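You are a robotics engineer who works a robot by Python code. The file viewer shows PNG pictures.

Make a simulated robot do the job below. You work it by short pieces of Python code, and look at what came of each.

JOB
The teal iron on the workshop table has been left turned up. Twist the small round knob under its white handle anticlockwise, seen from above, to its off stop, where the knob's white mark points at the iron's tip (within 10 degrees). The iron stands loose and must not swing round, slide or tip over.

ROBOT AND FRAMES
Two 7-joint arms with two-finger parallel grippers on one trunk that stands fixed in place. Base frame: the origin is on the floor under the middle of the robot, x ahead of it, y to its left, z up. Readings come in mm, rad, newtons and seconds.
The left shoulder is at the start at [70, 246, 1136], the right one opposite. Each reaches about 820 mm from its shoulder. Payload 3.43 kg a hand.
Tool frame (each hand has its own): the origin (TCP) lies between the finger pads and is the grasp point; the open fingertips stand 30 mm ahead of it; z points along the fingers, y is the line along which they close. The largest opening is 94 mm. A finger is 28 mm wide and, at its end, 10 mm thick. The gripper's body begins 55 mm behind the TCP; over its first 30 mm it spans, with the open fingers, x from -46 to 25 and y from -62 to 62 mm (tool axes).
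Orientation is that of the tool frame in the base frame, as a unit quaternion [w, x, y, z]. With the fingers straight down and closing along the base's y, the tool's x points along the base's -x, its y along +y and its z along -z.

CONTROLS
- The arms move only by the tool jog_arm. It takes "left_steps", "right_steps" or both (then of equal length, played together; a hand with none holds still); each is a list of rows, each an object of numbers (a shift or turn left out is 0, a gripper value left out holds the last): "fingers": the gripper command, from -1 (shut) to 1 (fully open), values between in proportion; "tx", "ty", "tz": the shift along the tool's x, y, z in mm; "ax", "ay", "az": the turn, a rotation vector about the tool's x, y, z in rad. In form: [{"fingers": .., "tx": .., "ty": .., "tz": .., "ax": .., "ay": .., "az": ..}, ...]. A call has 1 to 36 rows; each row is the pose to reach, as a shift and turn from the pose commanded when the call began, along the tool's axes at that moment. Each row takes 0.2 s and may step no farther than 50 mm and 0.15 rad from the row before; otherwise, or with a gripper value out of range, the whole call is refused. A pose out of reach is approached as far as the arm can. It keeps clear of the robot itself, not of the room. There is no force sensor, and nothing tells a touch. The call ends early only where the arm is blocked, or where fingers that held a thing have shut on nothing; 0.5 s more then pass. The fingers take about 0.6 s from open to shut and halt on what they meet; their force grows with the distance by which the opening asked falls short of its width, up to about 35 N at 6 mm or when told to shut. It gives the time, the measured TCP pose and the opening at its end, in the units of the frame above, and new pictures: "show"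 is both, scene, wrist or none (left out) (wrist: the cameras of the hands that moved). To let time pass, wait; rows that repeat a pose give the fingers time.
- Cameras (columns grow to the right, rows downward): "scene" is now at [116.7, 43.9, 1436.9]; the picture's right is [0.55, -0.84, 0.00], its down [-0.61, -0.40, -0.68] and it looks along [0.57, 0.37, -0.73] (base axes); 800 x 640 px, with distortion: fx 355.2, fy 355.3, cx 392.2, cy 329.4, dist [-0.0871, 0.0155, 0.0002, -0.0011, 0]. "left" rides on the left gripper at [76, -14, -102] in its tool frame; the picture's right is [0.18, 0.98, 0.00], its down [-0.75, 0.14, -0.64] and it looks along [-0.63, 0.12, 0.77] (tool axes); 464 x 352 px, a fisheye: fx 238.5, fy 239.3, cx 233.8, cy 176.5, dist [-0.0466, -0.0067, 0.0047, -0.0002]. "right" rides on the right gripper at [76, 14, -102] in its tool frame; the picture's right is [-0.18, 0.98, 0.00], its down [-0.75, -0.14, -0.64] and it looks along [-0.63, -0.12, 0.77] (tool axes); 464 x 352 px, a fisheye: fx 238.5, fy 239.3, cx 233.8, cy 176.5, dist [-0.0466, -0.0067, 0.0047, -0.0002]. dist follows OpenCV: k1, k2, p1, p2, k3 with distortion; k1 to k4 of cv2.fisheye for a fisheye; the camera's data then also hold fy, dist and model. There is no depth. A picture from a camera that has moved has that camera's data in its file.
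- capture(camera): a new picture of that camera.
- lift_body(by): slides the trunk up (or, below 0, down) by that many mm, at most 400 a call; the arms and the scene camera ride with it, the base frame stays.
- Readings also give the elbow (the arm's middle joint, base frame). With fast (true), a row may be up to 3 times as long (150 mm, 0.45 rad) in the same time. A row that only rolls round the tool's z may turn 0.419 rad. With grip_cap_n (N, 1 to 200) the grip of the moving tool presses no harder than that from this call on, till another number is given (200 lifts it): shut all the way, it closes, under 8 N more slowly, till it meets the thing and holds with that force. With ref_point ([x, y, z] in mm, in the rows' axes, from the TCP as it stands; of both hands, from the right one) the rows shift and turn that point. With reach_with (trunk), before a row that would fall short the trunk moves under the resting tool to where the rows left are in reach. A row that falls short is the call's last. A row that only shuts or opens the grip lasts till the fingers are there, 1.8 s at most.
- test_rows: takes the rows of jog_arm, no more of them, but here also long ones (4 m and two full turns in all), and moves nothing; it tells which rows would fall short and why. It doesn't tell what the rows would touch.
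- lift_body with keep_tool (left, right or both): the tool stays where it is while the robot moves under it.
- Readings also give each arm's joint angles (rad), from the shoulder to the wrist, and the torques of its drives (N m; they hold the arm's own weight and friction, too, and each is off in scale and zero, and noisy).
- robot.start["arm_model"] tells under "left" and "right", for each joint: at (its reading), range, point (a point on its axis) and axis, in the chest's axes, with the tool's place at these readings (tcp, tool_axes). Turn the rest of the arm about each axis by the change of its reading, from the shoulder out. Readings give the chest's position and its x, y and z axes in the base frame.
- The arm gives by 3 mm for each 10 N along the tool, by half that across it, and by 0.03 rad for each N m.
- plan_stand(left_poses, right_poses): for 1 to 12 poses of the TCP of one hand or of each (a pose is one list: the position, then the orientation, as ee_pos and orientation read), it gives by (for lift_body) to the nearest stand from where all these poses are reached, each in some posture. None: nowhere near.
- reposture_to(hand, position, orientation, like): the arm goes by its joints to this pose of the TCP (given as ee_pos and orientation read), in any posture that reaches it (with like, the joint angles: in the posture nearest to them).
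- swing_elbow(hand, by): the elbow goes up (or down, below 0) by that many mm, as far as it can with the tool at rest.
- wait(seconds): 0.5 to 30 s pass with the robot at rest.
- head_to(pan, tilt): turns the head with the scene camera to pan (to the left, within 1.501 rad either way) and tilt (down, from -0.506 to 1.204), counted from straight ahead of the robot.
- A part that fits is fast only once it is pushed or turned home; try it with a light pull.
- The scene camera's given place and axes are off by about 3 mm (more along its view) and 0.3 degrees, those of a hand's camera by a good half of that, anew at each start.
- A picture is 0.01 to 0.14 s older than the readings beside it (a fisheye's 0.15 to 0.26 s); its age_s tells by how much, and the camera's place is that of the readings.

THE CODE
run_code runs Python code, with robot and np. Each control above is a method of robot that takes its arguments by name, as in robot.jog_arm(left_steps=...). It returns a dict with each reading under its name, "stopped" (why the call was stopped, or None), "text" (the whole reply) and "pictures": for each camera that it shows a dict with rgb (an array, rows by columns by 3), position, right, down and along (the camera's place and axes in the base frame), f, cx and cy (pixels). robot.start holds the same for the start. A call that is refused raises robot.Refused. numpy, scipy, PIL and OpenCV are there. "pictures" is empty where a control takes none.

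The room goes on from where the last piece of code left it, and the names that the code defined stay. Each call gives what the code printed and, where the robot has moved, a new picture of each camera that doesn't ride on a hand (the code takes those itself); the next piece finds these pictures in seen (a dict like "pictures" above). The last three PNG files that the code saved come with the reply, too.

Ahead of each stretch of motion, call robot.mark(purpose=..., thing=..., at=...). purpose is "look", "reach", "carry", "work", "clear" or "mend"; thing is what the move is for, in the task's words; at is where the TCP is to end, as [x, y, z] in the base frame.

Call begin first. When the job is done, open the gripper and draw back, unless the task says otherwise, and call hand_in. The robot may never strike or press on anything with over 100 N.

Request:
begin()

```text
The code runs in /workdir/runs/start0.
time_s: 0.0
left_ee_pos: [359.5, 476.0, 1106.7]
left_orientation: [0.001, -0.001, 1.0, 0.0]
left_gripper_width: 94.1
left_joint angles: [2.906, -0.117, -0.805, 1.943, 0.651, -1.333, -0.525]
left_joint torques: [8.22, -4.02, -2.98, -7.01, -0.03, -0.16, -0.06]
left_elbow: [158.5, 235.1, 1413.5]
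right_ee_pos: [418.7, 66.7, 1201.6]
right_orientation: [0.0, -0.001, 1.0, -0.001]
right_gripper_width: 94.0
right_joint angles: [2.265, 0.075, 1.491, 1.306, 1.508, 2.14, -2.627]
right_joint torques: [14.36, 4.17, 6.16, -4.52, 0.09, 0.06, -0.06]
right_elbow: [293.7, -238.8, 1320.6]
trunk travel left (down, up): [-716.0, 124.0]
chest position: [0.3, -0.6, 1135.6]
chest axes: [[1.0, 0.0004, -0.0001], [-0.0004, 1.0, -0.0001], [0.0001, 0.0001, 1.0]]
head pan, tilt: [0.581, 0.822]
at 0 s; pictures: scene
```

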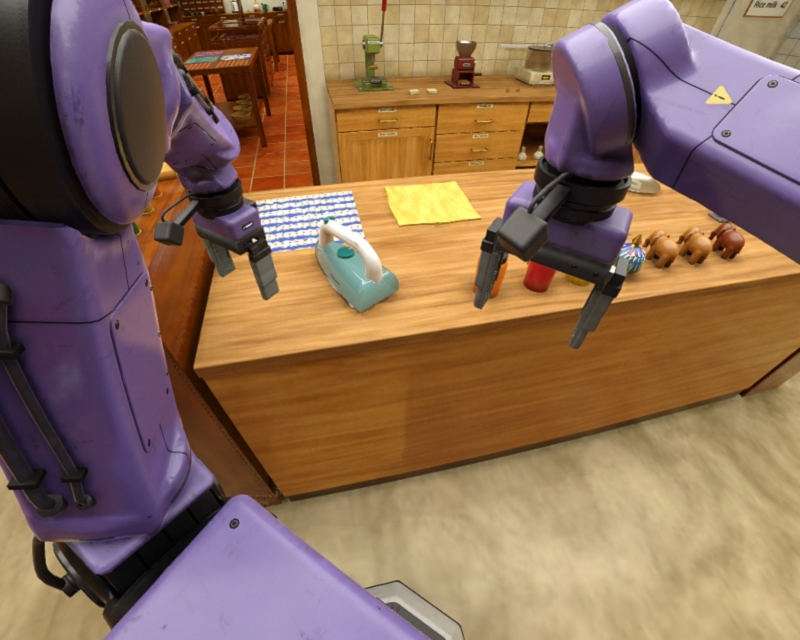

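```python
from PIL import Image
import cv2, json
print(robot.start.keys())
print(robot.start['arm_model'])
P0={}
for c in ['scene','left','right']:
    r=robot.capture(camera=c)
    p=r['pictures'][c]; P0[c]=p
    print({k:v for k,v in p.items() if k!='rgb'})
def save(p,name,crop=None,s=1):
    im=Image.fromarray(p['rgb'])
    if crop: im=im.crop(crop)
    im=im.resize((int(im.width*s),int(im.height*s)),Image.BICUBIC); im.save(name)
save(P0['scene'],'s.png',(290,200,420,330),7)
save(P0['left'],'l.png',None,2)
save(P0['right'],'r.png',None,2)
```

```text
dict_keys(['stopped', 'text', 'time_s', 'left_ee_pos', 'left_orientation', 'left_gripper_width', 'left_joint angles', 'left_joint torques', 'left_elbow', 'right_ee_pos', 'right_orientation', 'right_gripper_width', 'right_joint angles', 'right_joint torques', 'right_elbow', 'trunk travel left (down, up)', 'chest position', 'chest axes', 'head pan, tilt', 'pictures', 'arm_model'])
{'left': {'at': [2.90597, -0.11624, -0.8039, 1.94308, 0.65101, -1.33308, -0.52447], 'range': [[-1.15192, 2.96706], [-0.40143, 2.56563], [-2.56563, 2.56563], [0.03491, 2.51327], [-2.86234, 2.86234], [-2.86234, 2.86234], [-3.00197, 3.00197]], 'point': [[69.9, 176.9, 0.1], [69.9, 246.1, 0.1], [90.0, 236.0, 84.0], [157.6, 233.7, 277.4], [231.6, 314.0, 257.5], [359.6, 475.2, 160.6], [359.6, 475.2, 105.6]], 'axis': [[0.0, -1.0, -0.0001], [-0.9724, 0.0, 0.2334], [-0.2318, 0.1162, -0.9658], [-0.6814, 0.6892, 0.2464], [-0.5624, -0.7085, 0.4264], [0.4339, -0.7494, 0.5002], [-0.0004, -0.0002, 1.0]], 'slides': [False, False, False, False, False, False, False], 'tcp': [359.6, 475.2, -29.4], 'tool_axes': [[-1.0, -0.0005, -0.0004], [-0.0005, 1.0, 0.0002], [0.0004, 0.0002, -1.0]]}, 'right': {'at': [2.26544, 0.0754, 1.49103, 1.30568, 1.50796, 2.13977, -2.62637],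 'range': [[-1.15192, 2.96706], [-0.40143, 2.56563], [-2.56563, 2.56563], [0.03491, 2.51327], [-2.86234, 2.86234], [-2.86234, 2.86234], [-3.00197, 3.00197]], 'point': [[69.9, -177.2, 0.1], [69.9, -246.4, 0.0], [136.4, -253.0, 55.5], [294.9, -238.8, 184.5], [348.7, -148.1, 219.4], [418.2, 65.6, 254.6], [418.2, 65.6, 199.6]], 'axis': [[0.0, -1.0, -0.0001], [0.6401, 0.0001, -0.7683], [0.7661, -0.0754, 0.6383], [-0.6335, 0.0793, 0.7697], [0.3056, 0.9395, 0.1547], [-0.427, 0.7536, -0.4998], [0.0004, 0.0008, -1.0]], 'slides': [False, False, False, False, False, False, False], 'tcp': [418.3, 65.7, 64.6], 'tool_axes': [[-1.0, -0.0007, -0.0004], [-0.0008, 1.0, 0.0007], [0.0004, 0.0008, -1.0]]}}
{'position': array([ 116.7,   43.9, 1436.9]), 'right': array([ 5.487e-01, -8.360e-01,  1.000e-04]), 'down': array([-0.6122, -0.4019, -0.6809]), 'along': array([ 0.5693,  0.3736, -0.7324]), 'f': 355.2, 'cx': 392.2, 'cy': 329.4, 'fy': 355.3, 'dist': array([-0.0871,  0.0155,  0.0002, -0.0011,  0.    ]), 'model': 'radial', 'age_s': 0.1}
{'position': array([ 283.3,  461.4, 1209.1]), 'right': array([-0.184 ,  0.9829,  0.001 ]), 'down': array([0.7534, 0.1404, 0.6424]), 'along': array([ 0.6313,  0.1189, -0.7664]), 'f': 238.5, 'cx': 233.8, 'cy': 176.5, 'fy': 239.3, 'dist': array([-0.0466, -0.0067,  0.0047, -0.0002]), 'model': 'fisheye', 'age_s': 0.161}
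{'position': array([ 342.1,   80.2, 1303.8]), 'right': array([1.815e-01, 9.834e-01, 3.000e-04]), 'down': array([ 0.7536, -0.1393,  0.6425]), 'along': array([ 0.6318, -0.1163, -0.7664]), 'f': 238.5, 'cx': 233.8, 'cy': 176.5, 'fy': 239.3, 'dist': array([-0.0466, -0.0067,  0.0047, -0.0002]), 'model': 'fisheye', 'age_s': 0.203}
at 0 s; pictures: s.png, l.png, r.png
```

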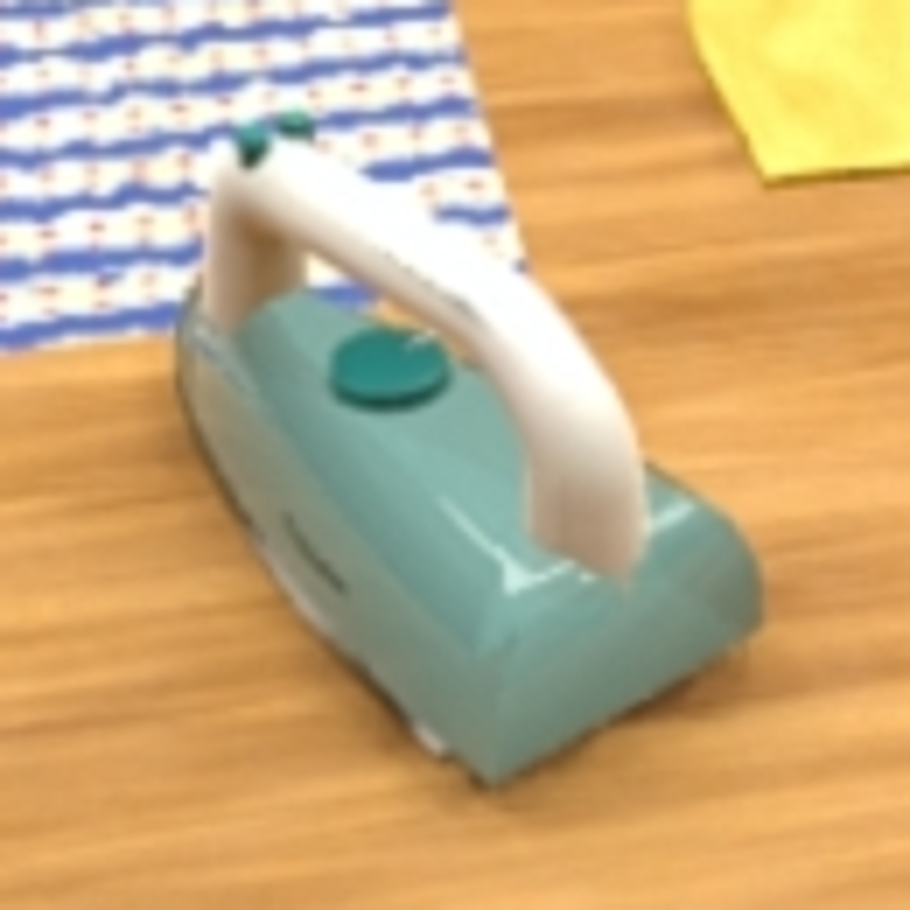

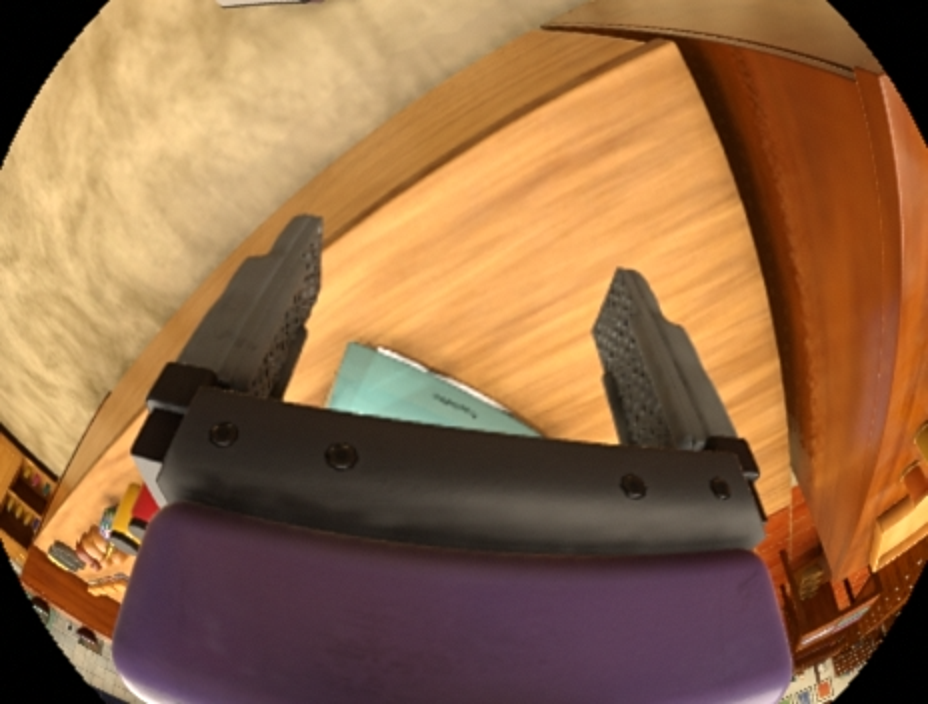

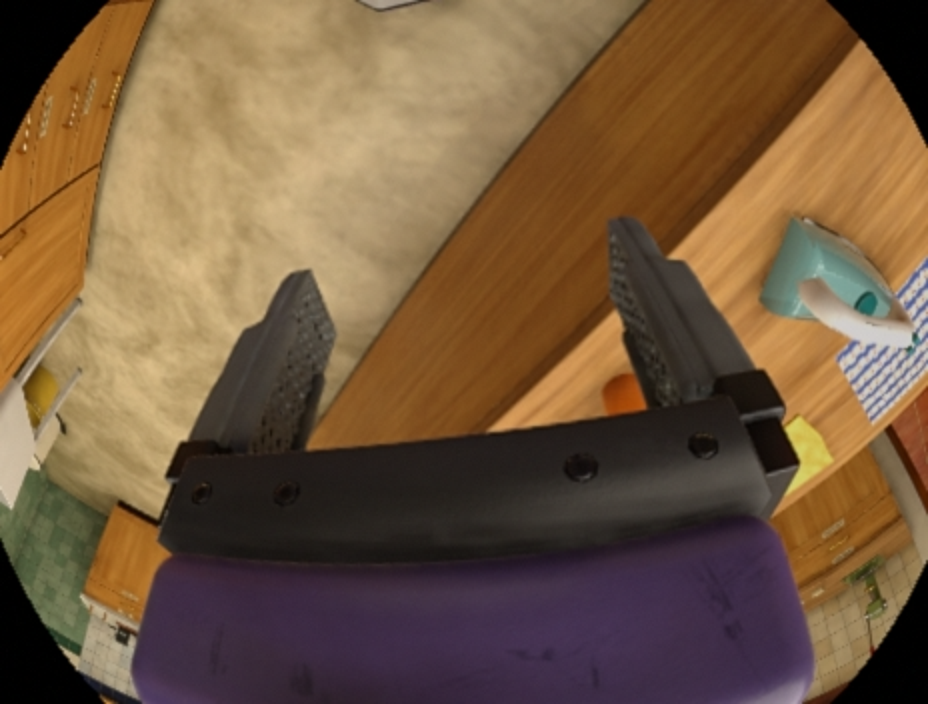

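```python
from PIL import ImageDraw
from scipy.spatial.transform import Rotation as Rot
from scipy.optimize import least_squares
np.set_printoptions(precision=3,suppress=True)
def Kof(p): return np.array([[p['f'],0,p['cx']],[0,p['fy'],p['cy']],[0,0,1.]])
def Rc(p): return np.array([p['right'],p['down'],p['along']],float)
def ray(p,uv):
    a=np.array([[uv]],float)
    if p['model']=='fisheye': n=cv2.fisheye.undistortPoints(a,Kof(p),np.array(p['dist']))[0,0]
    else: n=cv2.undistortPoints(a,Kof(p),np.array(p['dist']))[0,0]
    d=Rc(p).T@np.array([n[0],n[1],1]); return np.array(p['position'],float),d/np.linalg.norm(d)
def proj(p,X):
    X=np.atleast_2d(np.array(X,float)); c=(X-p['position'])@Rc(p).T
    if p['model']=='fisheye': u=cv2.fisheye.projectPoints(c[:,None,:].copy(),np.zeros(3),np.zeros(3),Kof(p),np.array(p['dist']))[0]
    else: u=cv2.projectPoints(c.copy(),np.zeros(3),np.zeros(3),Kof(p),np.array(p['dist']))[0]
    return u.reshape(-1,2)
def tri(*obs):
    A=np.zeros((3,3));b=np.zeros(3)
    for p,uv in obs:
        o,d=ray(p,uv);M=np.eye(3)-np.outer(d,d);A+=M;b+=M@o
    X=np.linalg.solve(A,b)
    return X,[np.round(proj(p,X)[0]-uv,1) for p,uv in obs]
def onz(p,uv,z):
    o,d=ray(p,uv); return o+d*(z-o[2])/d[2]
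def zoom(p,name,crop,s,pts=None,lines=None,grid=10):
    im=Image.fromarray(p['rgb']).crop(crop); im=im.resize((im.width*s,im.height*s),Image.BICUBIC)
    d=ImageDraw.Draw(im)
    f=lambda u:((u[0]-crop[0]+.5)*s,(u[1]-crop[1]+.5)*s)
    if grid:
        for x in range((crop[0]//grid+1)*grid,crop[2],grid):
            a=f((x,0))[0]; d.line([a,0,a,8],fill='black'); d.text((a+2,8),str(x),fill='black')
        for y in range((crop[1]//grid+1)*grid,crop[3],grid):
            a=f((0,y))[1]; d.line([0,a,8,a],fill='black'); d.text((10,a-5),str(y),fill='black')
    if pts is not None:
        for u in proj(p,pts):
            x,y=f(u); d.ellipse([x-2,y-2,x+2,y+2],fill='red')
    if lines is not None:
        for L in lines:
            d.line([f(u) for u in proj(p,L)],fill='red')
    im.save(name)
def avg(c,n=6):
    ps=[robot.capture(camera=c)['pictures'][c] for i in range(n)]
    p=dict(ps[-1]); p['rgb']=np.mean([q['rgb'] for q in ps],0).round().astype(np.uint8); return p
for c in P0: P0[c]=avg(c)
zoom(P0['scene'],'s.png',(300,210,410,320),9)
zoom(P0['right'],'r.png',(370,95,464,189),10)
zoom(P0['left'],'l.png',(150,150,290,230),7)
```

```text
at 0 s; pictures: s.png, r.png, l.png
```

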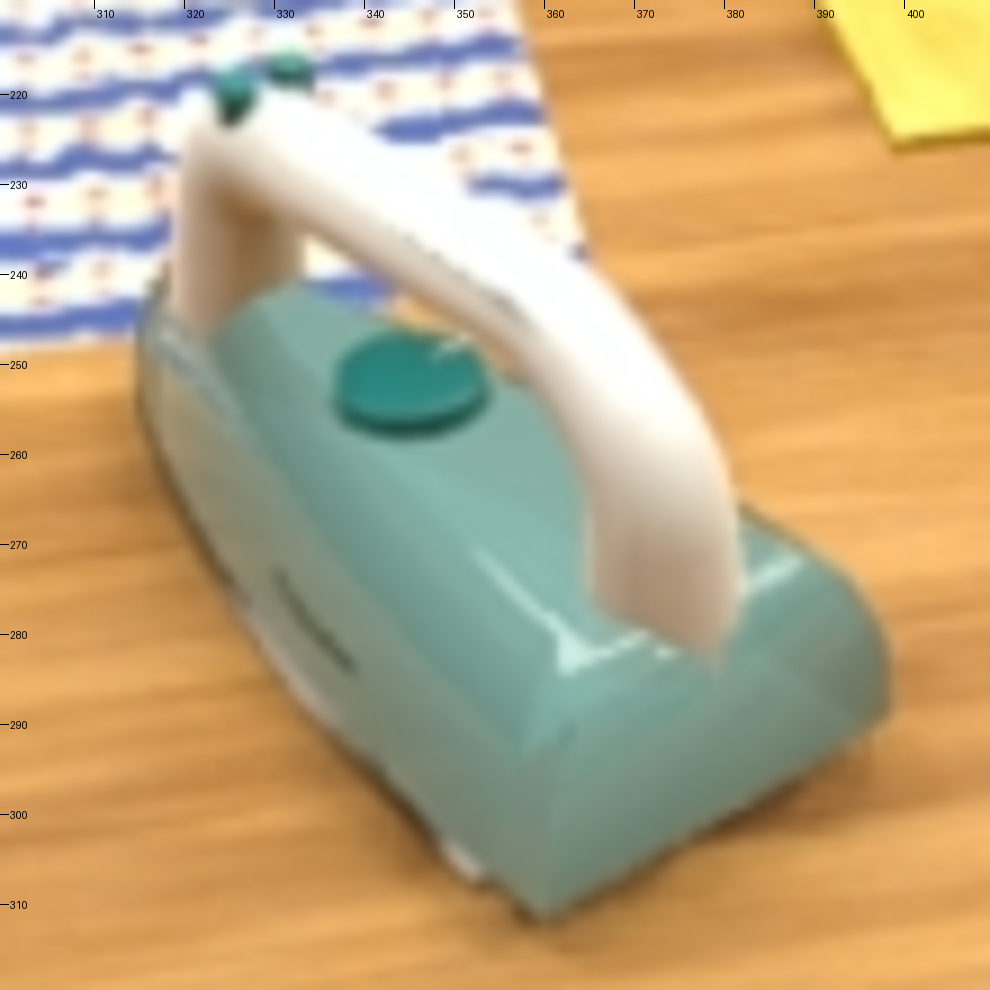

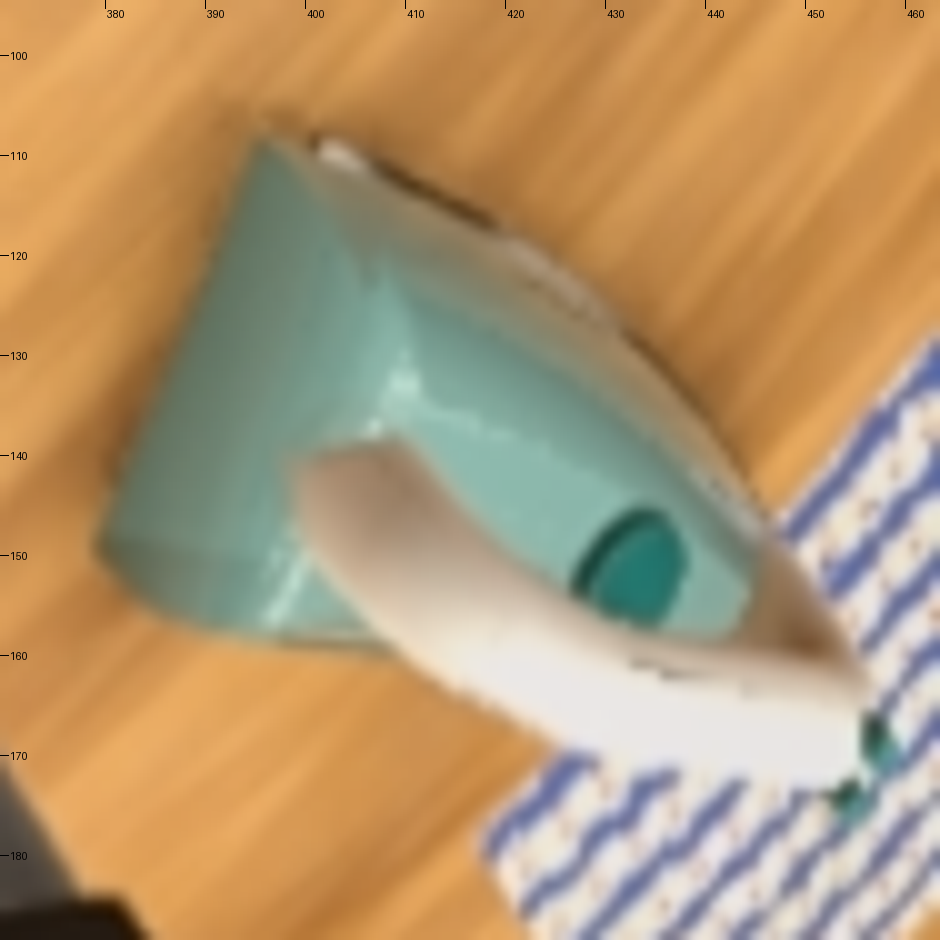

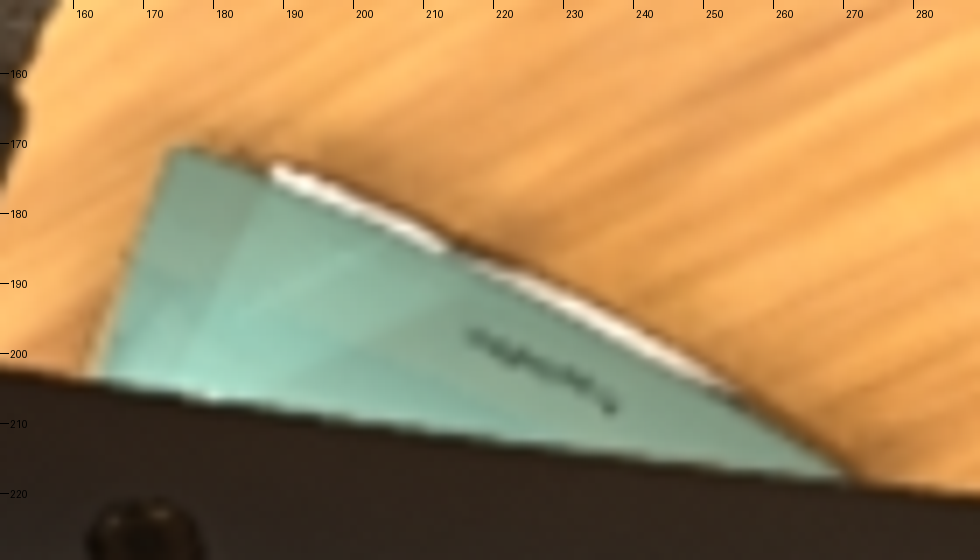

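```python
S,L_,R_=P0['scene'],P0['left'],P0['right']
print('heel left',tri((S,(360,312)),(R_,(395.8,108)),(L_,(174,170.3))))
print('heel left s-r',tri((S,(360,312)),(R_,(395.8,108))))
print('heel right',tri((S,(398.5,289)),(R_,(378.8,149))))
print('knob',tri((S,(345.2,251.2)),(R_,(433.3,152.3))))
print('btnL',tri((S,(325.5,219)),(R_,(457.8,169.6))))
print('btnR',tri((S,(331.7,216.3)),(R_,(455,175.5))))
print('handle rear base',tri((S,(378.7,283.5)),(R_,(398,141.5))))
print('logo0',tri((S,(338.8,284)),(L_,(216.5,197))))
print('logo1',tri((S,(330.3,272.5)),(L_,(237.5,208))))
print('handle text',tri((S,(356,243)),(R_,(433,160.7))))
print('table corner',tri((S,(194,368)),(L_,(336,20.5))))
print('sole corner',tri((S,(352.5,307)),(L_,(188,173)),(R_,(401.5,108.5))))
print('cloth corner',tri((S,(398.8,226)),(R_,(400,208))))
```

```text
heel left (array([549.115, 407.191, 892.189]), [array([ 2. , -0.7]), array([ 0.6, -1.5]), array([ 0.8, -0.1])])
heel left s-r (array([567.263, 428.539, 863.752]), [array([-0.,  0.]), array([-0., -0.])])
heel right (array([686.384, 398.33 , 860.254]), [array([0.2, 0.6]), array([0.5, 0.3])])
knob (array([651.31 , 529.345, 944.737]), [array([-0.,  0.]), array([-0., -0.])])
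btnL (array([ 666.98 ,  594.504, 1005.   ]), [array([ 0. , -0.7]), array([-0.2, -0.6])])
btnR (array([ 683.638,  588.975, 1006.511]), [array([ 0.1, -0.9]), array([-0.3, -0.8])])
handle rear base (array([636.5  , 422.769, 903.476]), [array([-0. , -0.1]), array([-0.1, -0.1])])
logo0 (array([569.715, 485.313, 920.897]), [array([ 0.1, -0.3]), array([-0. , -0.5])])
logo1 (array([587.645, 525.279, 924.146]), [array([ 0. , -0.1]), array([-0. , -0.1])])
handle text (array([635.294, 480.142, 992.977]), [array([0. , 0.5]), array([0.2, 0.4])])
table corner (array([248.456, 604.041, 874.424]), [array([ 1.3, -0.2]), array([ 1.2, -0.8])])
sole corner (array([554.587, 431.826, 887.588]), [array([2.2, 0.1]), array([ 0.8, -0.1]), array([ 1.2, -0.9])])
cloth corner (array([971.568, 578.357, 843.532]), [array([ 0.3, -1.7]), array([-0.4, -1.4])])
at 0 s; pictures: none, as the robot has not moved
```

```python
zoom(L_,'l.png',(280,120,390,240),8)
zoom(L_,'l2.png',(70,95,180,215),8)
zoom(S,'s.png',(455,160,655,360),5)
```

```text
at 0 s; pictures: l.png, l2.png, s.png
```

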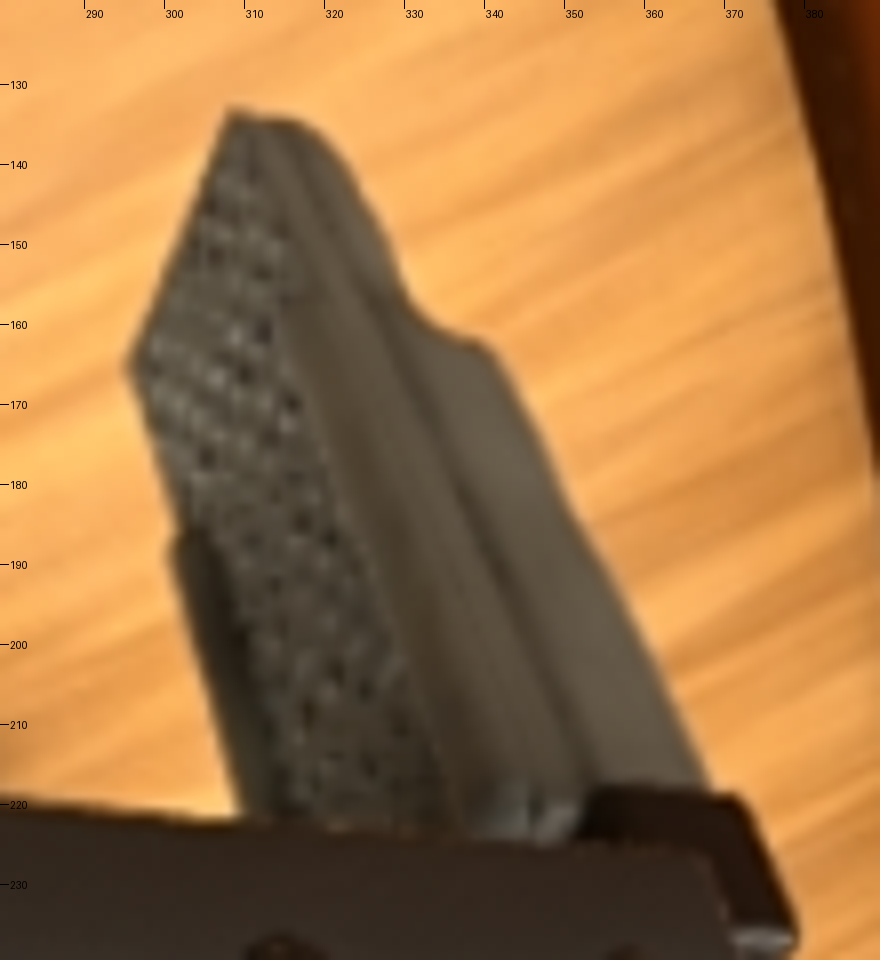

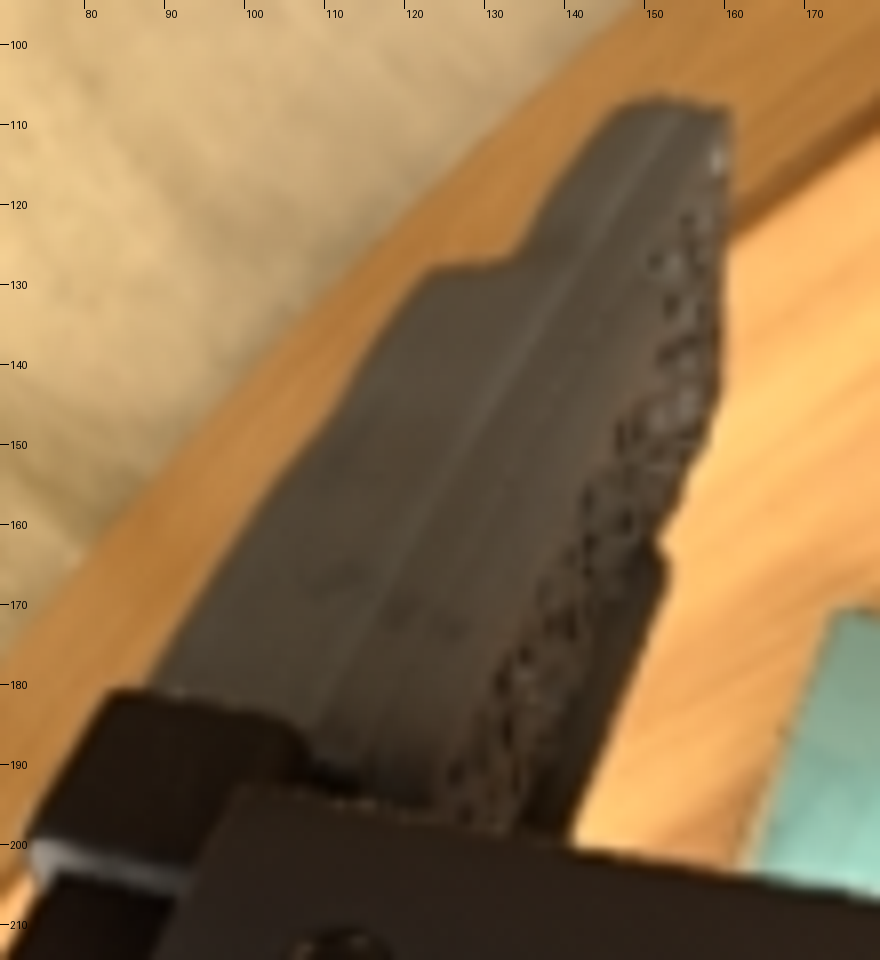

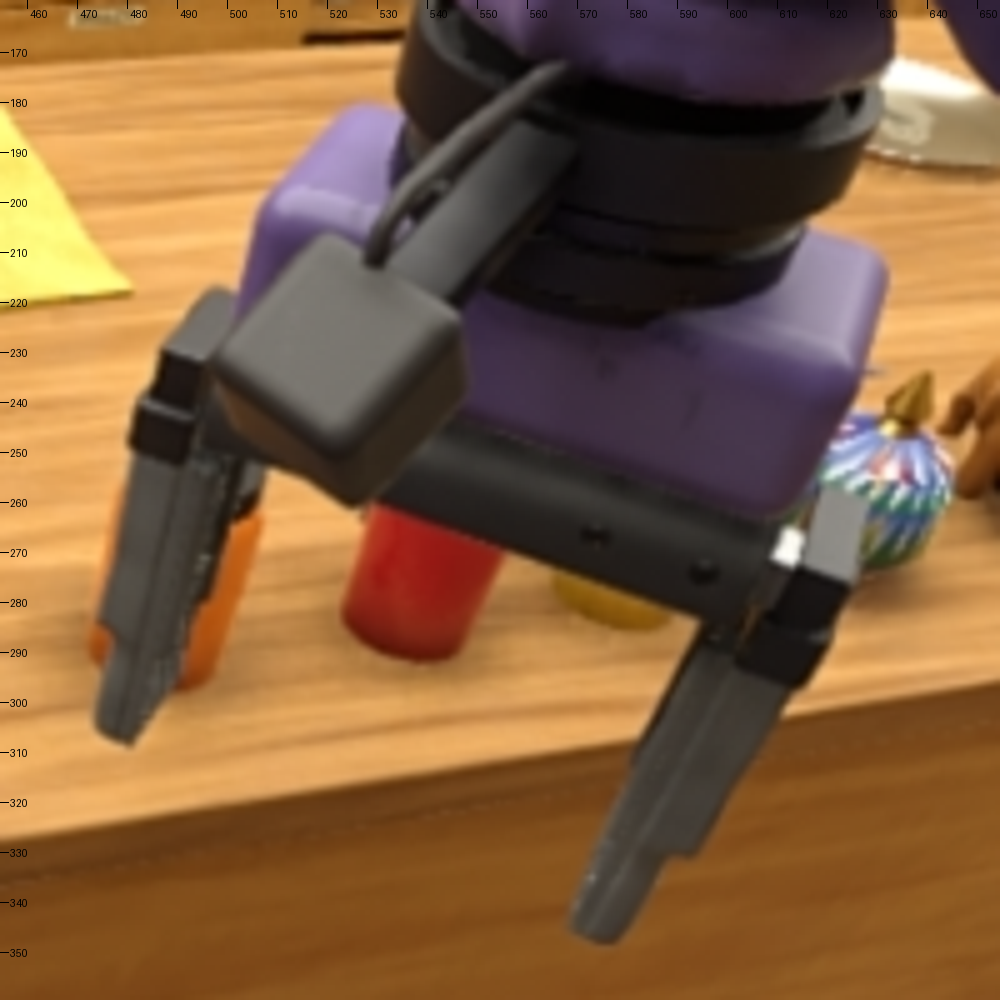

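```python
st=robot.start
def Rq(q): return Rot.from_quat([q[1],q[2],q[3],q[0]]).as_matrix()
def qR(R): q=Rot.from_matrix(R).as_quat(); return [q[3],q[0],q[1],q[2]]
def pose(r,h): return np.array(r[h+'_ee_pos'],float),Rq(r[h+'_orientation'])
pl,Rl=pose(st,'left'); pr,Rr=pose(st,'right')
def intool(p,uv,P,R,ax,val):
    o,d=ray(p,uv); o=R.T@(o-P); d=R.T@d; return o+d*(val-o[ax])/d[ax]
for uv in [(308,133),(295,165),(302,185),(300,188),(314,160),(334,218),(310,221)]: print(uv,intool(L_,uv,pl,Rl,1,47))
for uv in [(161,108),(159.5,143),(152,162),(153,167)]: print(uv,intool(L_,uv,pl,Rl,1,-47))
for uv in [(308,133),(318,135),(331,158),(341,162.5),(368,218),(161,108),(147,107.5),(133,126.5),(123,128),(88,180)]: print(uv,intool(L_,uv,pl,Rl,0,14))
print('scene')
for uv in [(481,309),(474,305),(568,345),(578,348),(593,330),(612,297)]: print(uv,intool(S,uv,pr,Rr,0,14))
print(proj(S,[pr+Rr@np.array(v) for v in [(14,47,30),(-14,47,30),(14,-47,30),(14,-57,30)]]))
print(proj(S,[pl+Rl@np.array(v) for v in [(14,47,30),(-14,47,30),(14,-47,30),(14,-57,30),(-14,-57,30)]]))
zoom(S,'s.png',(145,170,295,320),6,pts=[pl+Rl@np.array(v) for v in [(14,47,30),(-14,47,30),(14,-47,30),(14,-57,30),(-14,-57,30),(25,-62,-55),(-46,-62,-55),(25,-62,-85),(-46,-62,-85)]])
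```

```text
(308, 133) [12.676 47.    29.808]
(295, 165) [-14.485  47.     30.179]
(302, 185) [-13.796  47.      8.061]
(300, 188) [-17.098  47.      8.76 ]
(314, 160) [ 6.814 47.     7.551]
(334, 218) [  4.625  47.    -35.616]
(310, 221) [-16.398  47.    -19.859]
(161, 108) [ 15.719 -47.     24.581]
(159.5, 143) [ -8.275 -47.     23.02 ]
(152, 162) [-10.01  -47.      4.926]
(153, 167) [-15.104 -47.      6.658]
(308, 133) [14.    45.716 27.042]
(318, 135) [14.    53.295 27.469]
(331, 158) [14.    53.629  1.699]
(341, 162.5) [14.    59.685 -0.935]
(368, 218) [ 14.     59.202 -42.887]
(161, 108) [ 14.    -47.928  28.204]
(147, 107.5) [ 14.    -56.747  26.934]
(133, 126.5) [ 14.    -56.747   2.248]
(123, 128) [ 14.    -61.678  -0.329]
(88, 180) [ 14.    -61.463 -41.824]
scene
(481, 309) [14.    49.559 33.22 ]
(474, 305) [14.    58.237 31.678]
(568, 345) [ 14.    -46.603  32.878]
(578, 348) [ 14.    -56.282  31.36 ]
(593, 330) [ 14.    -59.802   2.814]
(612, 297) [ 14.    -59.639 -38.713]
[[483.671 307.764]
 [493.317 293.565]
 [569.375 343.307]
 [579.192 347.425]]
[[225.059 276.372]
 [238.307 267.502]
 [263.992 296.994]
 [268.499 299.376]
 [281.698 289.189]]
at 0 s; pictures: s.png
```

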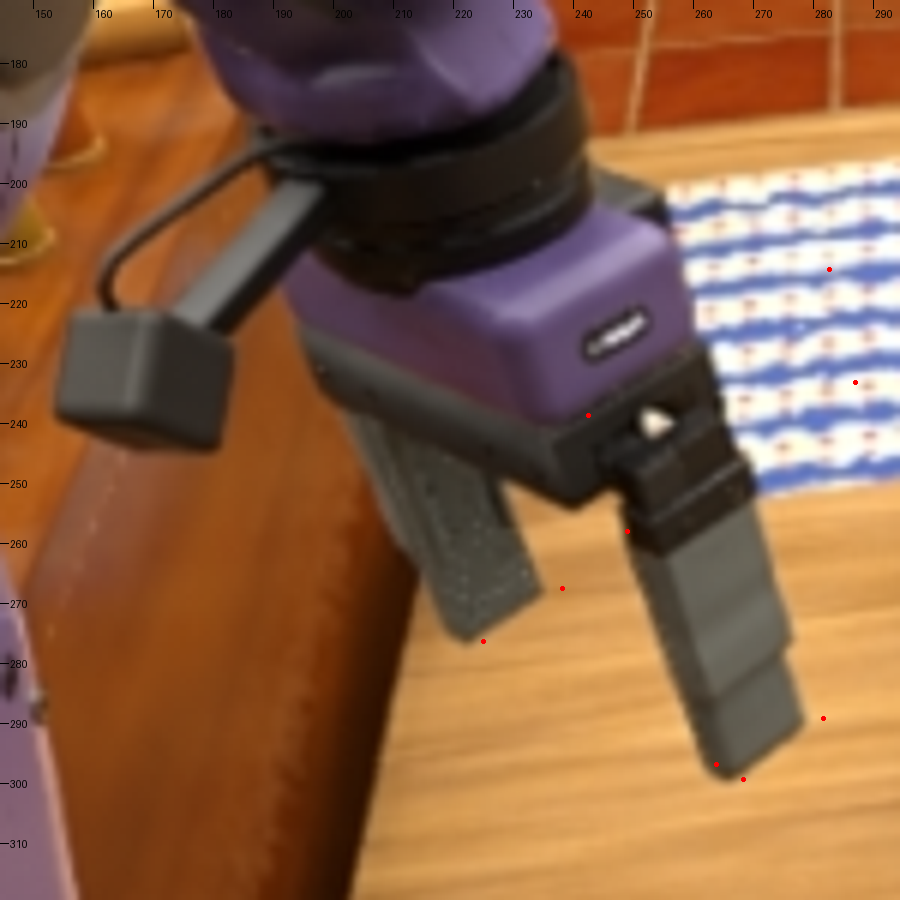

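```python
def corr(p,e):
    q=dict(p); R=Rc(p); R2=Rot.from_rotvec(e[:3]).as_matrix()@R
    q['right'],q['down'],q['along']=R2; q['position']=np.array(p['position'])+R.T@e[3:]; return q
for c in P0: P0[c]['cam']=c
feat={
'heelL':[(S,(360,312)),(R_,(395.8,108)),(L_,(174,170.3))],
'heelR':[(S,(398.5,289)),(R_,(378.8,149))],
'knob':[(S,(345.2,251.2)),(R_,(433.3,152.3))],
'btnL':[(S,(325.5,219)),(R_,(457.8,169.6))],
'btnR':[(S,(331.7,216.3)),(R_,(455,175.5))],
'hrear':[(S,(378.7,283.5)),(R_,(398,141.5))],
'logo0':[(S,(338.8,284)),(L_,(216.5,197))],
'logo1':[(S,(330.3,272.5)),(L_,(237.5,208))],
'htext':[(S,(356,243)),(R_,(433,160.7))],
'tcorner':[(S,(194,368)),(L_,(336,20.5))],
'sole':[(S,(352.5,307)),(L_,(188,173)),(R_,(401.5,108.5))],
}
known=[(S,pl+Rl@np.array(v),uv) for v,uv in [((14,47,29),(221.5,277)),((-14,47,29),(235,268)),((14,-57,29),(265.5,300)),((-14,-57,29),(278.7,290))]]
known+=[(S,pr+Rr@np.array(v),uv) for v,uv in [((14,47,29),(481,309)),((14,-47,29),(568,345)),((14,-57,29),(578,349))]]
known+=[(L_,pl+Rl@np.array(v),uv) for v,uv in [((14,47,29),(308,133)),((-14,47,29),(295,165)),((14,-47,29),(161,108)),((-14,-47,29),(159.5,143))]]
known+=[(R_,pr+Rr@np.array(v),uv) for v,uv in [((14,47,29),(304.5,109)),((14,-47,29),(155,134.5)),((-14,-47,29),(167.5,167))]]
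ci={'scene':0,'left':1,'right':2}
def bundle(feat,known):
    names=list(feat); X0=np.array([tri(*feat[n])[0] for n in names])
    def res(x):
        E=x[:18].reshape(3,6); X=x[18:].reshape(-1,3); r=[]
        for i,s in enumerate([1,.6,.6]): r+=list(E[i,:3]/(0.005*s))+list(E[i,3:]/(3*s))
        for n,Xi in zip(names,X):
            for p,uv in feat[n]: r+=list((proj(corr(p,E[ci[p['cam']]]),Xi)[0]-uv)/0.6)
        for p,Xi,uv in known: r+=list((proj(corr(p,E[ci[p['cam']]]),Xi)[0]-uv)/1.2)
        return np.array(r)
    s=least_squares(res,np.r_[np.zeros(18),X0.ravel()],x_scale=np.r_[([.005]*3+[3]*3)*3,np.ones(X0.size)*3])
    E=s.x[:18].reshape(3,6); X=dict(zip(names,s.x[18:].reshape(-1,3)))
    sd=np.sqrt(np.diag(np.linalg.inv(s.jac.T@s.jac)))[18:].reshape(-1,3)
    print('cost',s.cost);print(E)
    for n,d in zip(names,sd): print(n,X[n].round(1),d.round(1))
    return E,X
E,X=bundle(feat,known)
hm=(X['heelL']+X['heelR'])/2; bm=(X['btnL']+X['btnR'])/2
ang=lambda v: np.degrees(np.arctan2(v[1],v[0]))
print(ang(bm-hm),ang(X['knob']-hm),ang(X['heelR']-X['heelL'])+90)
Sc=corr(S,E[0]); z=X['knob'][2]
print('mark',ang(onz(Sc,(350,247.8),z)-X['knob']), 'dia',np.linalg.norm(onz(Sc,(336.6,252.3),z)-onz(Sc,(353.8,250.5),z)))
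```

```text
cost 12.23220350543557
[[ 0.002 -0.004 -0.001  1.416 -2.637  1.965]
 [ 0.002 -0.001  0.001  0.83  -0.039  0.585]
 [-0.001 -0.003  0.001  1.971 -1.1    1.584]]
heelL [550.3 407.2 892.2] [1.8 1.2 2.3]
heelR [656.9 374.9 895. ] [ 9.1  6.8 10.4]
knob [630.1 503.1 967.5] [7.1 7.6 7.2]
btnL [ 647.4  567.7 1022. ] [7.4 8.6 6.2]
btnR [ 663.   562.1 1023.5] [7.9 8.8 6.4]
hrear [614.4 400.9 930.7] [7.  6.2 8.1]
logo0 [578.7 487.3 913.9] [2.9 1.5 3. ]
logo1 [597.9 528.6 916. ] [3.4 1.9 3.3]
htext [ 614.8  456.7 1013.2] [6.4 6.5 6.1]
tcorner [251.3 603.1 874.6] [1.1 2.3 3.9]
sole [555.5 431.8 887.8] [1.9 1.2 2.4]
73.47084869103381 76.73027102680729 73.13560466363029
mark -1.935662384624305 dia 39.23500009654434
at 0 s; pictures: none, as the robot has not moved
```

```python
def ortho(p,z,x0,x1,y0,y1,s):
    ys=np.arange(y1,y0,-1/s); xs=np.arange(x1,x0,-1/s)
    G=np.array(np.meshgrid(xs,ys,indexing='ij')).reshape(2,-1).T
    u=proj(p,np.c_[G,np.full(len(G),z)]).reshape(len(xs),len(ys),2).astype(np.float32)
    return cv2.remap(p['rgb'],u[...,0],u[...,1],cv2.INTER_CUBIC)
a=ortho(Sc,877,0,1000,200,1100,.7); b=ortho(corr(L_,E[1]),877,0,1000,200,1100,.7)
im=Image.fromarray(np.hstack([a,b])); d=ImageDraw.Draw(im)
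for off in (0,a.shape[1]):
  for x in range(100,1000,100):
    for y in range(300,1100,100):
        u,v=off+(1100-y)*.7,(1000-x)*.7; d.ellipse([u-1,v-1,u+1,v+1],fill='cyan')
        if x%200==0 and y%200==0: d.text((u,v),f'{x},{y}',fill='cyan')
im.save('o.png')
def Rt(az,pitch):
    # hand lies at azimuth az from the knob, points at it, camera up
    h=np.radians(az+180);p=np.radians(pitch)
    z=np.array([np.cos(h)*np.cos(p),np.sin(h)*np.cos(p),-np.sin(p)]); x=np.array([np.cos(h)*np.sin(p),np.sin(h)*np.sin(p),np.cos(p)])
    return np.c_[x,np.cross(z,x),z]
def row(P0_,R0_,P,R,f=None):
    t=R0_.T@(P-P0_); a=Rot.from_matrix(R0_.T@R).as_rotvec()
    r=dict(zip(['tx','ty','tz','ax','ay','az'],map(float,np.r_[t,a])))
    if f is not None: r['fingers']=float(f)
    return r
K=np.array([635,507,972.])
ps=[(K-Rt(140,10)[:,2]*125,Rt(140,10))]+[(K-Rt(a,3)[:,2]*24,Rt(a,3)) for a in (130,150,170,190,210)]
print(robot.test_rows(left_steps=[row(pl,Rl,*p) for p in ps])['text'])
print(robot.plan_stand(left_poses=[list(p)+qR(R) for p,R in ps])['text'])
Rh=Rt(235,20)
print(robot.plan_stand(right_poses=[[606,410,990]+qR(Rh)])['text'])
```

```text
left hand would fall short: row 5, 6 (row 5: the arm is stretched; short by 6.0 mm and 4.52 rad; another posture of the arm reaches the last pose; with reach_with the robot looks for a place from which the rows are in reach)
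by: None
by: None
at 0 s; pictures: scene, o.png
```

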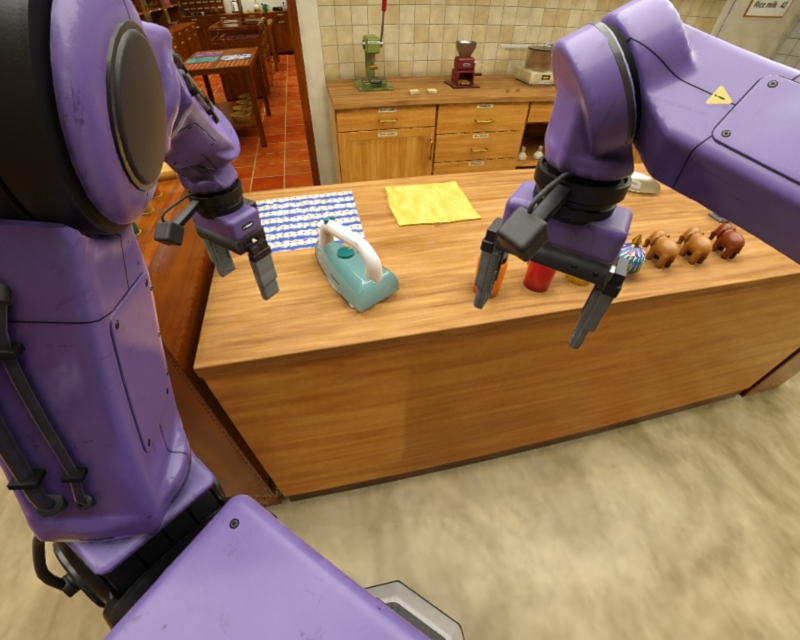

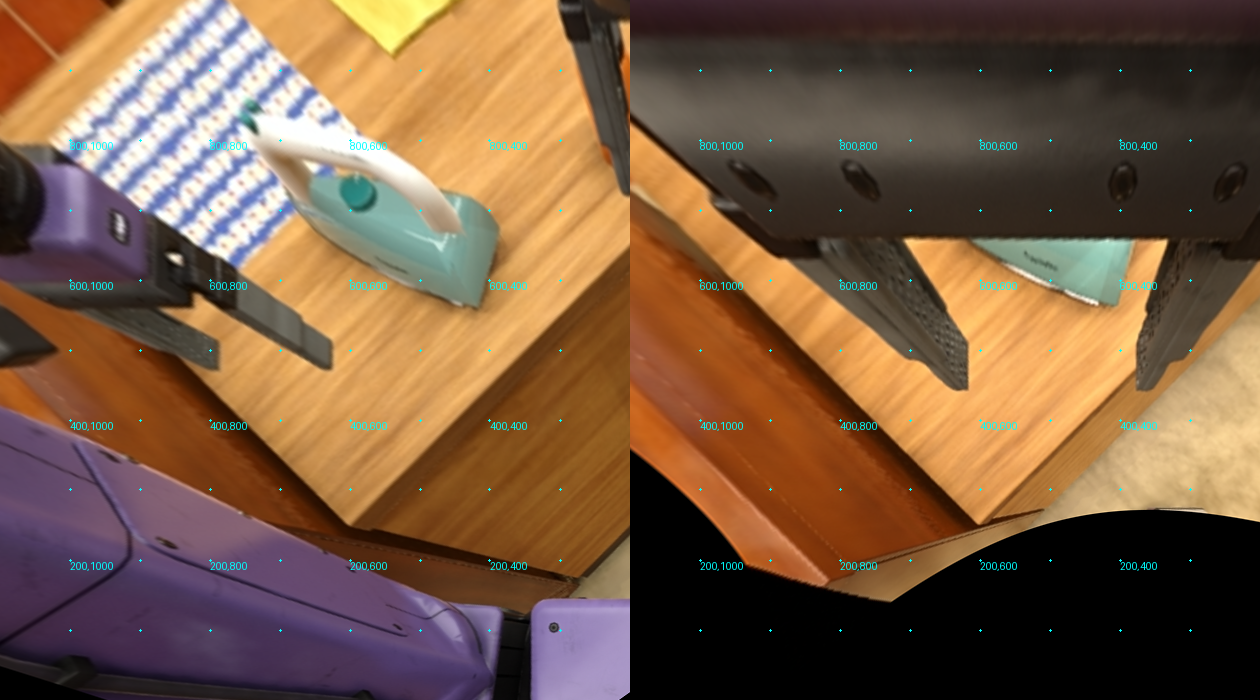

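```python
Lc=corr(L_,E[1])
zoom(L_,'l.png',(255,0,464,130),5)
zoom(S,'s.png',(110,130,310,520),3,grid=20)
c0=onz(Lc,(271,13.5),0); print(c0, onz(Sc,(281,503),0))
for uv in [(427.5,40),(427.5,34),(440,36.5)]:
    o,d=ray(Lc,uv); t=((c0-o)[:2]@d[:2])/(d[:2]@d[:2]); print(uv,o+t*d)
print('table edge',[onz(Lc,uv,877) for uv in [(337,21),(370,95),(393,200)]])
for z in (1000,1050,1100):
    print(z,[onz(Lc,uv,z)[:2] for uv in [(440,38),(448,130),(443,200)]],[onz(Sc,uv,z)[:2] for uv in [(148,265),(178,200)]])
am=st['arm_model']['left']
def fk(q,full=False,base=None):
    R=np.eye(3);t=np.array(st['chest position']) if base is None else np.array(base,float);pts=[];axs=[]
    for i in range(7):
        p=np.array(am['point'][i]);a=np.array(am['axis'][i]);a=a/np.linalg.norm(a)
        pts.append(R@p+t);axs.append(R@a)
        Ri=Rot.from_rotvec(a*(q[i]-am['at'][i])).as_matrix()
        t=t+R@(p-Ri@p);R=R@Ri
    P=R@np.array(am['tcp'])+t;RR=R@np.array(am['tool_axes']).T
    return (P,RR,np.array(pts),np.array(axs)) if full else (P,RR)
lo,hi=np.array(am['range']).T
def ikstep(q,P,R,n=15):
    q=np.array(q,float)
    for i in range(n):
        p,r,pts,axs=fk(q,True)
        e=np.r_[(P-p)/300,Rot.from_matrix(R@r.T).as_rotvec()]
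        J=np.r_[np.cross(axs,p-pts).T/300,axs.T]
        q=np.clip(q+J.T@np.linalg.solve(J@J.T+1e-4*np.eye(6),e),lo,hi)
    return q,np.linalg.norm(e)
def path(Pa,Ra,Pb,Rb,n):
    rv=Rot.from_matrix(Ra.T@Rb).as_rotvec()
    return [(Pa+(Pb-Pa)*s,Ra@Rot.from_rotvec(rv*s).as_matrix()) for s in np.arange(1,n+1)/n]
q=np.array(st['left_joint angles'])
Ra=Rt(150,10);Pa=K-Ra[:,2]*100
pp=path(pl,Rl,Pa,Ra,20)+path(Pa,Ra,K-Rt(135,3)[:,2]*24,Rt(135,3),4)+[(K-Rt(a,3)[:,2]*24,Rt(a,3)) for a in range(145,216,10)]
for P,R in pp:
    q,e=ikstep(q,P,R); pts=fk(q,True)[2]; print(q.round(2),round(e,3),pts[3].round(),pts[5].round())
```

```text
[244.359 638.081   0.   ] [235.602 628.248   0.   ]
(427.5, 40) [ 235.393  635.593 1031.352]
(427.5, 34) [ 229.527  633.404 1031.311]
(440, 36.5) [ 227.592  632.578 1049.853]
table edge [array([251.527, 603.856, 877.   ]), array([345.219, 701.456, 877.   ]), array([559.222, 915.995, 877.   ])]
1000 [array([211.837, 686.755]), array([314.803, 778.787]), array([439.261, 905.999])] [array([332.971, 798.363]), array([ 542.443, 1005.978])]
1050 [array([229.009, 632.957]), array([307.298, 702.933]), array([401.928, 799.657])] [array([308.642, 712.161]), array([494.161, 896.035])]
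1100 [array([246.181, 579.159]), array([299.793, 627.078]), array([364.595, 693.314])] [array([284.313, 625.958]), array([445.879, 786.091])]
[ 2.85 -0.04 -0.81  1.86  0.71 -1.43 -0.41] 0.0 [ 172.  255. 1408.] [ 372.  497. 1290.]
[ 2.81  0.03 -0.82  1.78  0.78 -1.52 -0.28] 0.0 [ 184.  276. 1402.] [ 384.  518. 1282.]
[ 2.77  0.11 -0.81  1.7   0.85 -1.6  -0.16] 0.0 [ 193.  297. 1394.] [ 393.  538. 1272.]
[ 2.73  0.18 -0.81  1.63  0.91 -1.68 -0.03] 0.0 [ 201.  319. 1385.] [ 401.  558. 1261.]
[ 2.7   0.26 -0.79  1.56  0.98 -1.75  0.1 ] 0.0 [ 207.  339. 1375.] [ 407.  578. 1249.]
[ 2.67  0.33 -0.77  1.5   1.05 -1.81  0.23] 0.0 [ 211.  359. 1364.] [ 411.  596. 1235.]
[ 2.64  0.4  -0.75  1.44  1.11 -1.86  0.35] 0.0 [ 213.  378. 1352.] [ 413.  613. 1221.]
[ 2.62  0.47 -0.73  1.38  1.17 -1.9   0.47] 0.0 [ 214.  395. 1340.] [ 415.  628. 1205.]
[ 2.59  0.54 -0.7   1.33  1.23 -1.92  0.59] 0.0 [ 214.  411. 1327.] [ 414.  642. 1189.]
[ 2.57  0.6  -0.67  1.29  1.28 -1.93  0.69] 0.0 [ 213.  425. 1315.] [ 413.  653. 1173.]
[ 2.55  0.66 -0.64  1.26  1.33 -1.92  0.79] 0.0 [ 212.  437. 1304.] [ 411.  663. 1156.]
[ 2.53  0.71 -0.62  1.24  1.38 -1.91  0.87] 0.0 [ 210.  447. 1293.] [ 408.  670. 1139.]
[ 2.51  0.75 -0.59  1.23  1.42 -1.88  0.94] 0.0 [ 208.  455. 1283.] [ 405.  675. 1122.]
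[ 2.49  0.79 -0.57  1.23  1.47 -1.83  1.  ] 0.0 [ 207.  462. 1274.] [ 401.  678. 1105.]
[ 2.47  0.82 -0.55  1.23  1.51 -1.78  1.05] 0.0 [ 206.  468. 1267.] [ 397.  678. 1089.]
[ 2.46  0.84 -0.53  1.24  1.56 -1.72  1.09] 0.0 [ 204.  472. 1260.] [ 394.  676. 1073.]
[ 2.45  0.86 -0.51  1.26  1.6  -1.66  1.13] 0.0 [ 203.  475. 1255.] [ 391.  672. 1059.]
[ 2.44  0.88 -0.49  1.29  1.65 -1.58  1.15] 0.0 [ 203.  478. 1251.] [ 389.  667. 1045.]
[ 2.43  0.89 -0.48  1.31  1.7  -1.51  1.17] 0.0 [ 202.  479. 1248.] [ 388.  659. 1033.]
[ 2.42  0.9  -0.45  1.34  1.76 -1.43  1.18] 0.0 [ 202.  481. 1245.] [ 388.  650. 1022.]
[ 2.3   0.93 -0.32  1.23  1.73 -1.48  1.24] 0.0 [ 213.  483. 1225.] [ 410.  653. 1013.]
[ 2.14  0.94 -0.17  1.1   1.72 -1.55  1.31] 0.0 [ 226.  482. 1202.] [ 434.  655. 1003.]
[ 1.97  0.93 -0.02  0.94  1.74 -1.63  1.41] 0.0 [ 242.  477. 1176.] [459. 657. 993.]
[ 1.77  0.89  0.14  0.74  1.78 -1.74  1.53] 0.0 [ 258.  468. 1143.] [484. 658. 983.]
[ 2.03  0.93 -0.    1.07  1.75 -1.46  1.24] 0.0 [ 238.  478. 1185.] [460. 630. 983.]
[ 2.2   0.96 -0.09  1.3   1.82 -1.24  0.97] 0.0 [ 220.  484. 1209.] [441. 597. 983.]
[ 2.33  0.98 -0.13  1.48  1.98 -1.06  0.69] 0.0 [ 205.  488. 1223.] [429. 562. 983.]
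[ 2.4   1.01 -0.12  1.62  2.24 -0.95  0.36] 0.0 [ 193.  493. 1227.] [422. 526. 983.]
[ 2.41  1.03 -0.06  1.72  2.57 -0.96  0.04] 0.0 [ 190.  495. 1226.] [422. 488. 983.]
[ 2.36  1.1   0.1   1.78  2.86 -1.03 -0.27] 0.037 [ 185.  503. 1209.] [429. 452. 983.]
[ 1.91  1.31  0.74  1.81  2.86 -1.14 -0.67] 0.275 [ 166.  520. 1146.] [438. 414. 981.]
[ 1.19  1.29  1.56  1.81  2.86 -1.38 -0.83] 0.451 [ 171.  516. 1096.] [452. 375. 979.]
at 0 s; pictures: l.png, s.png
```

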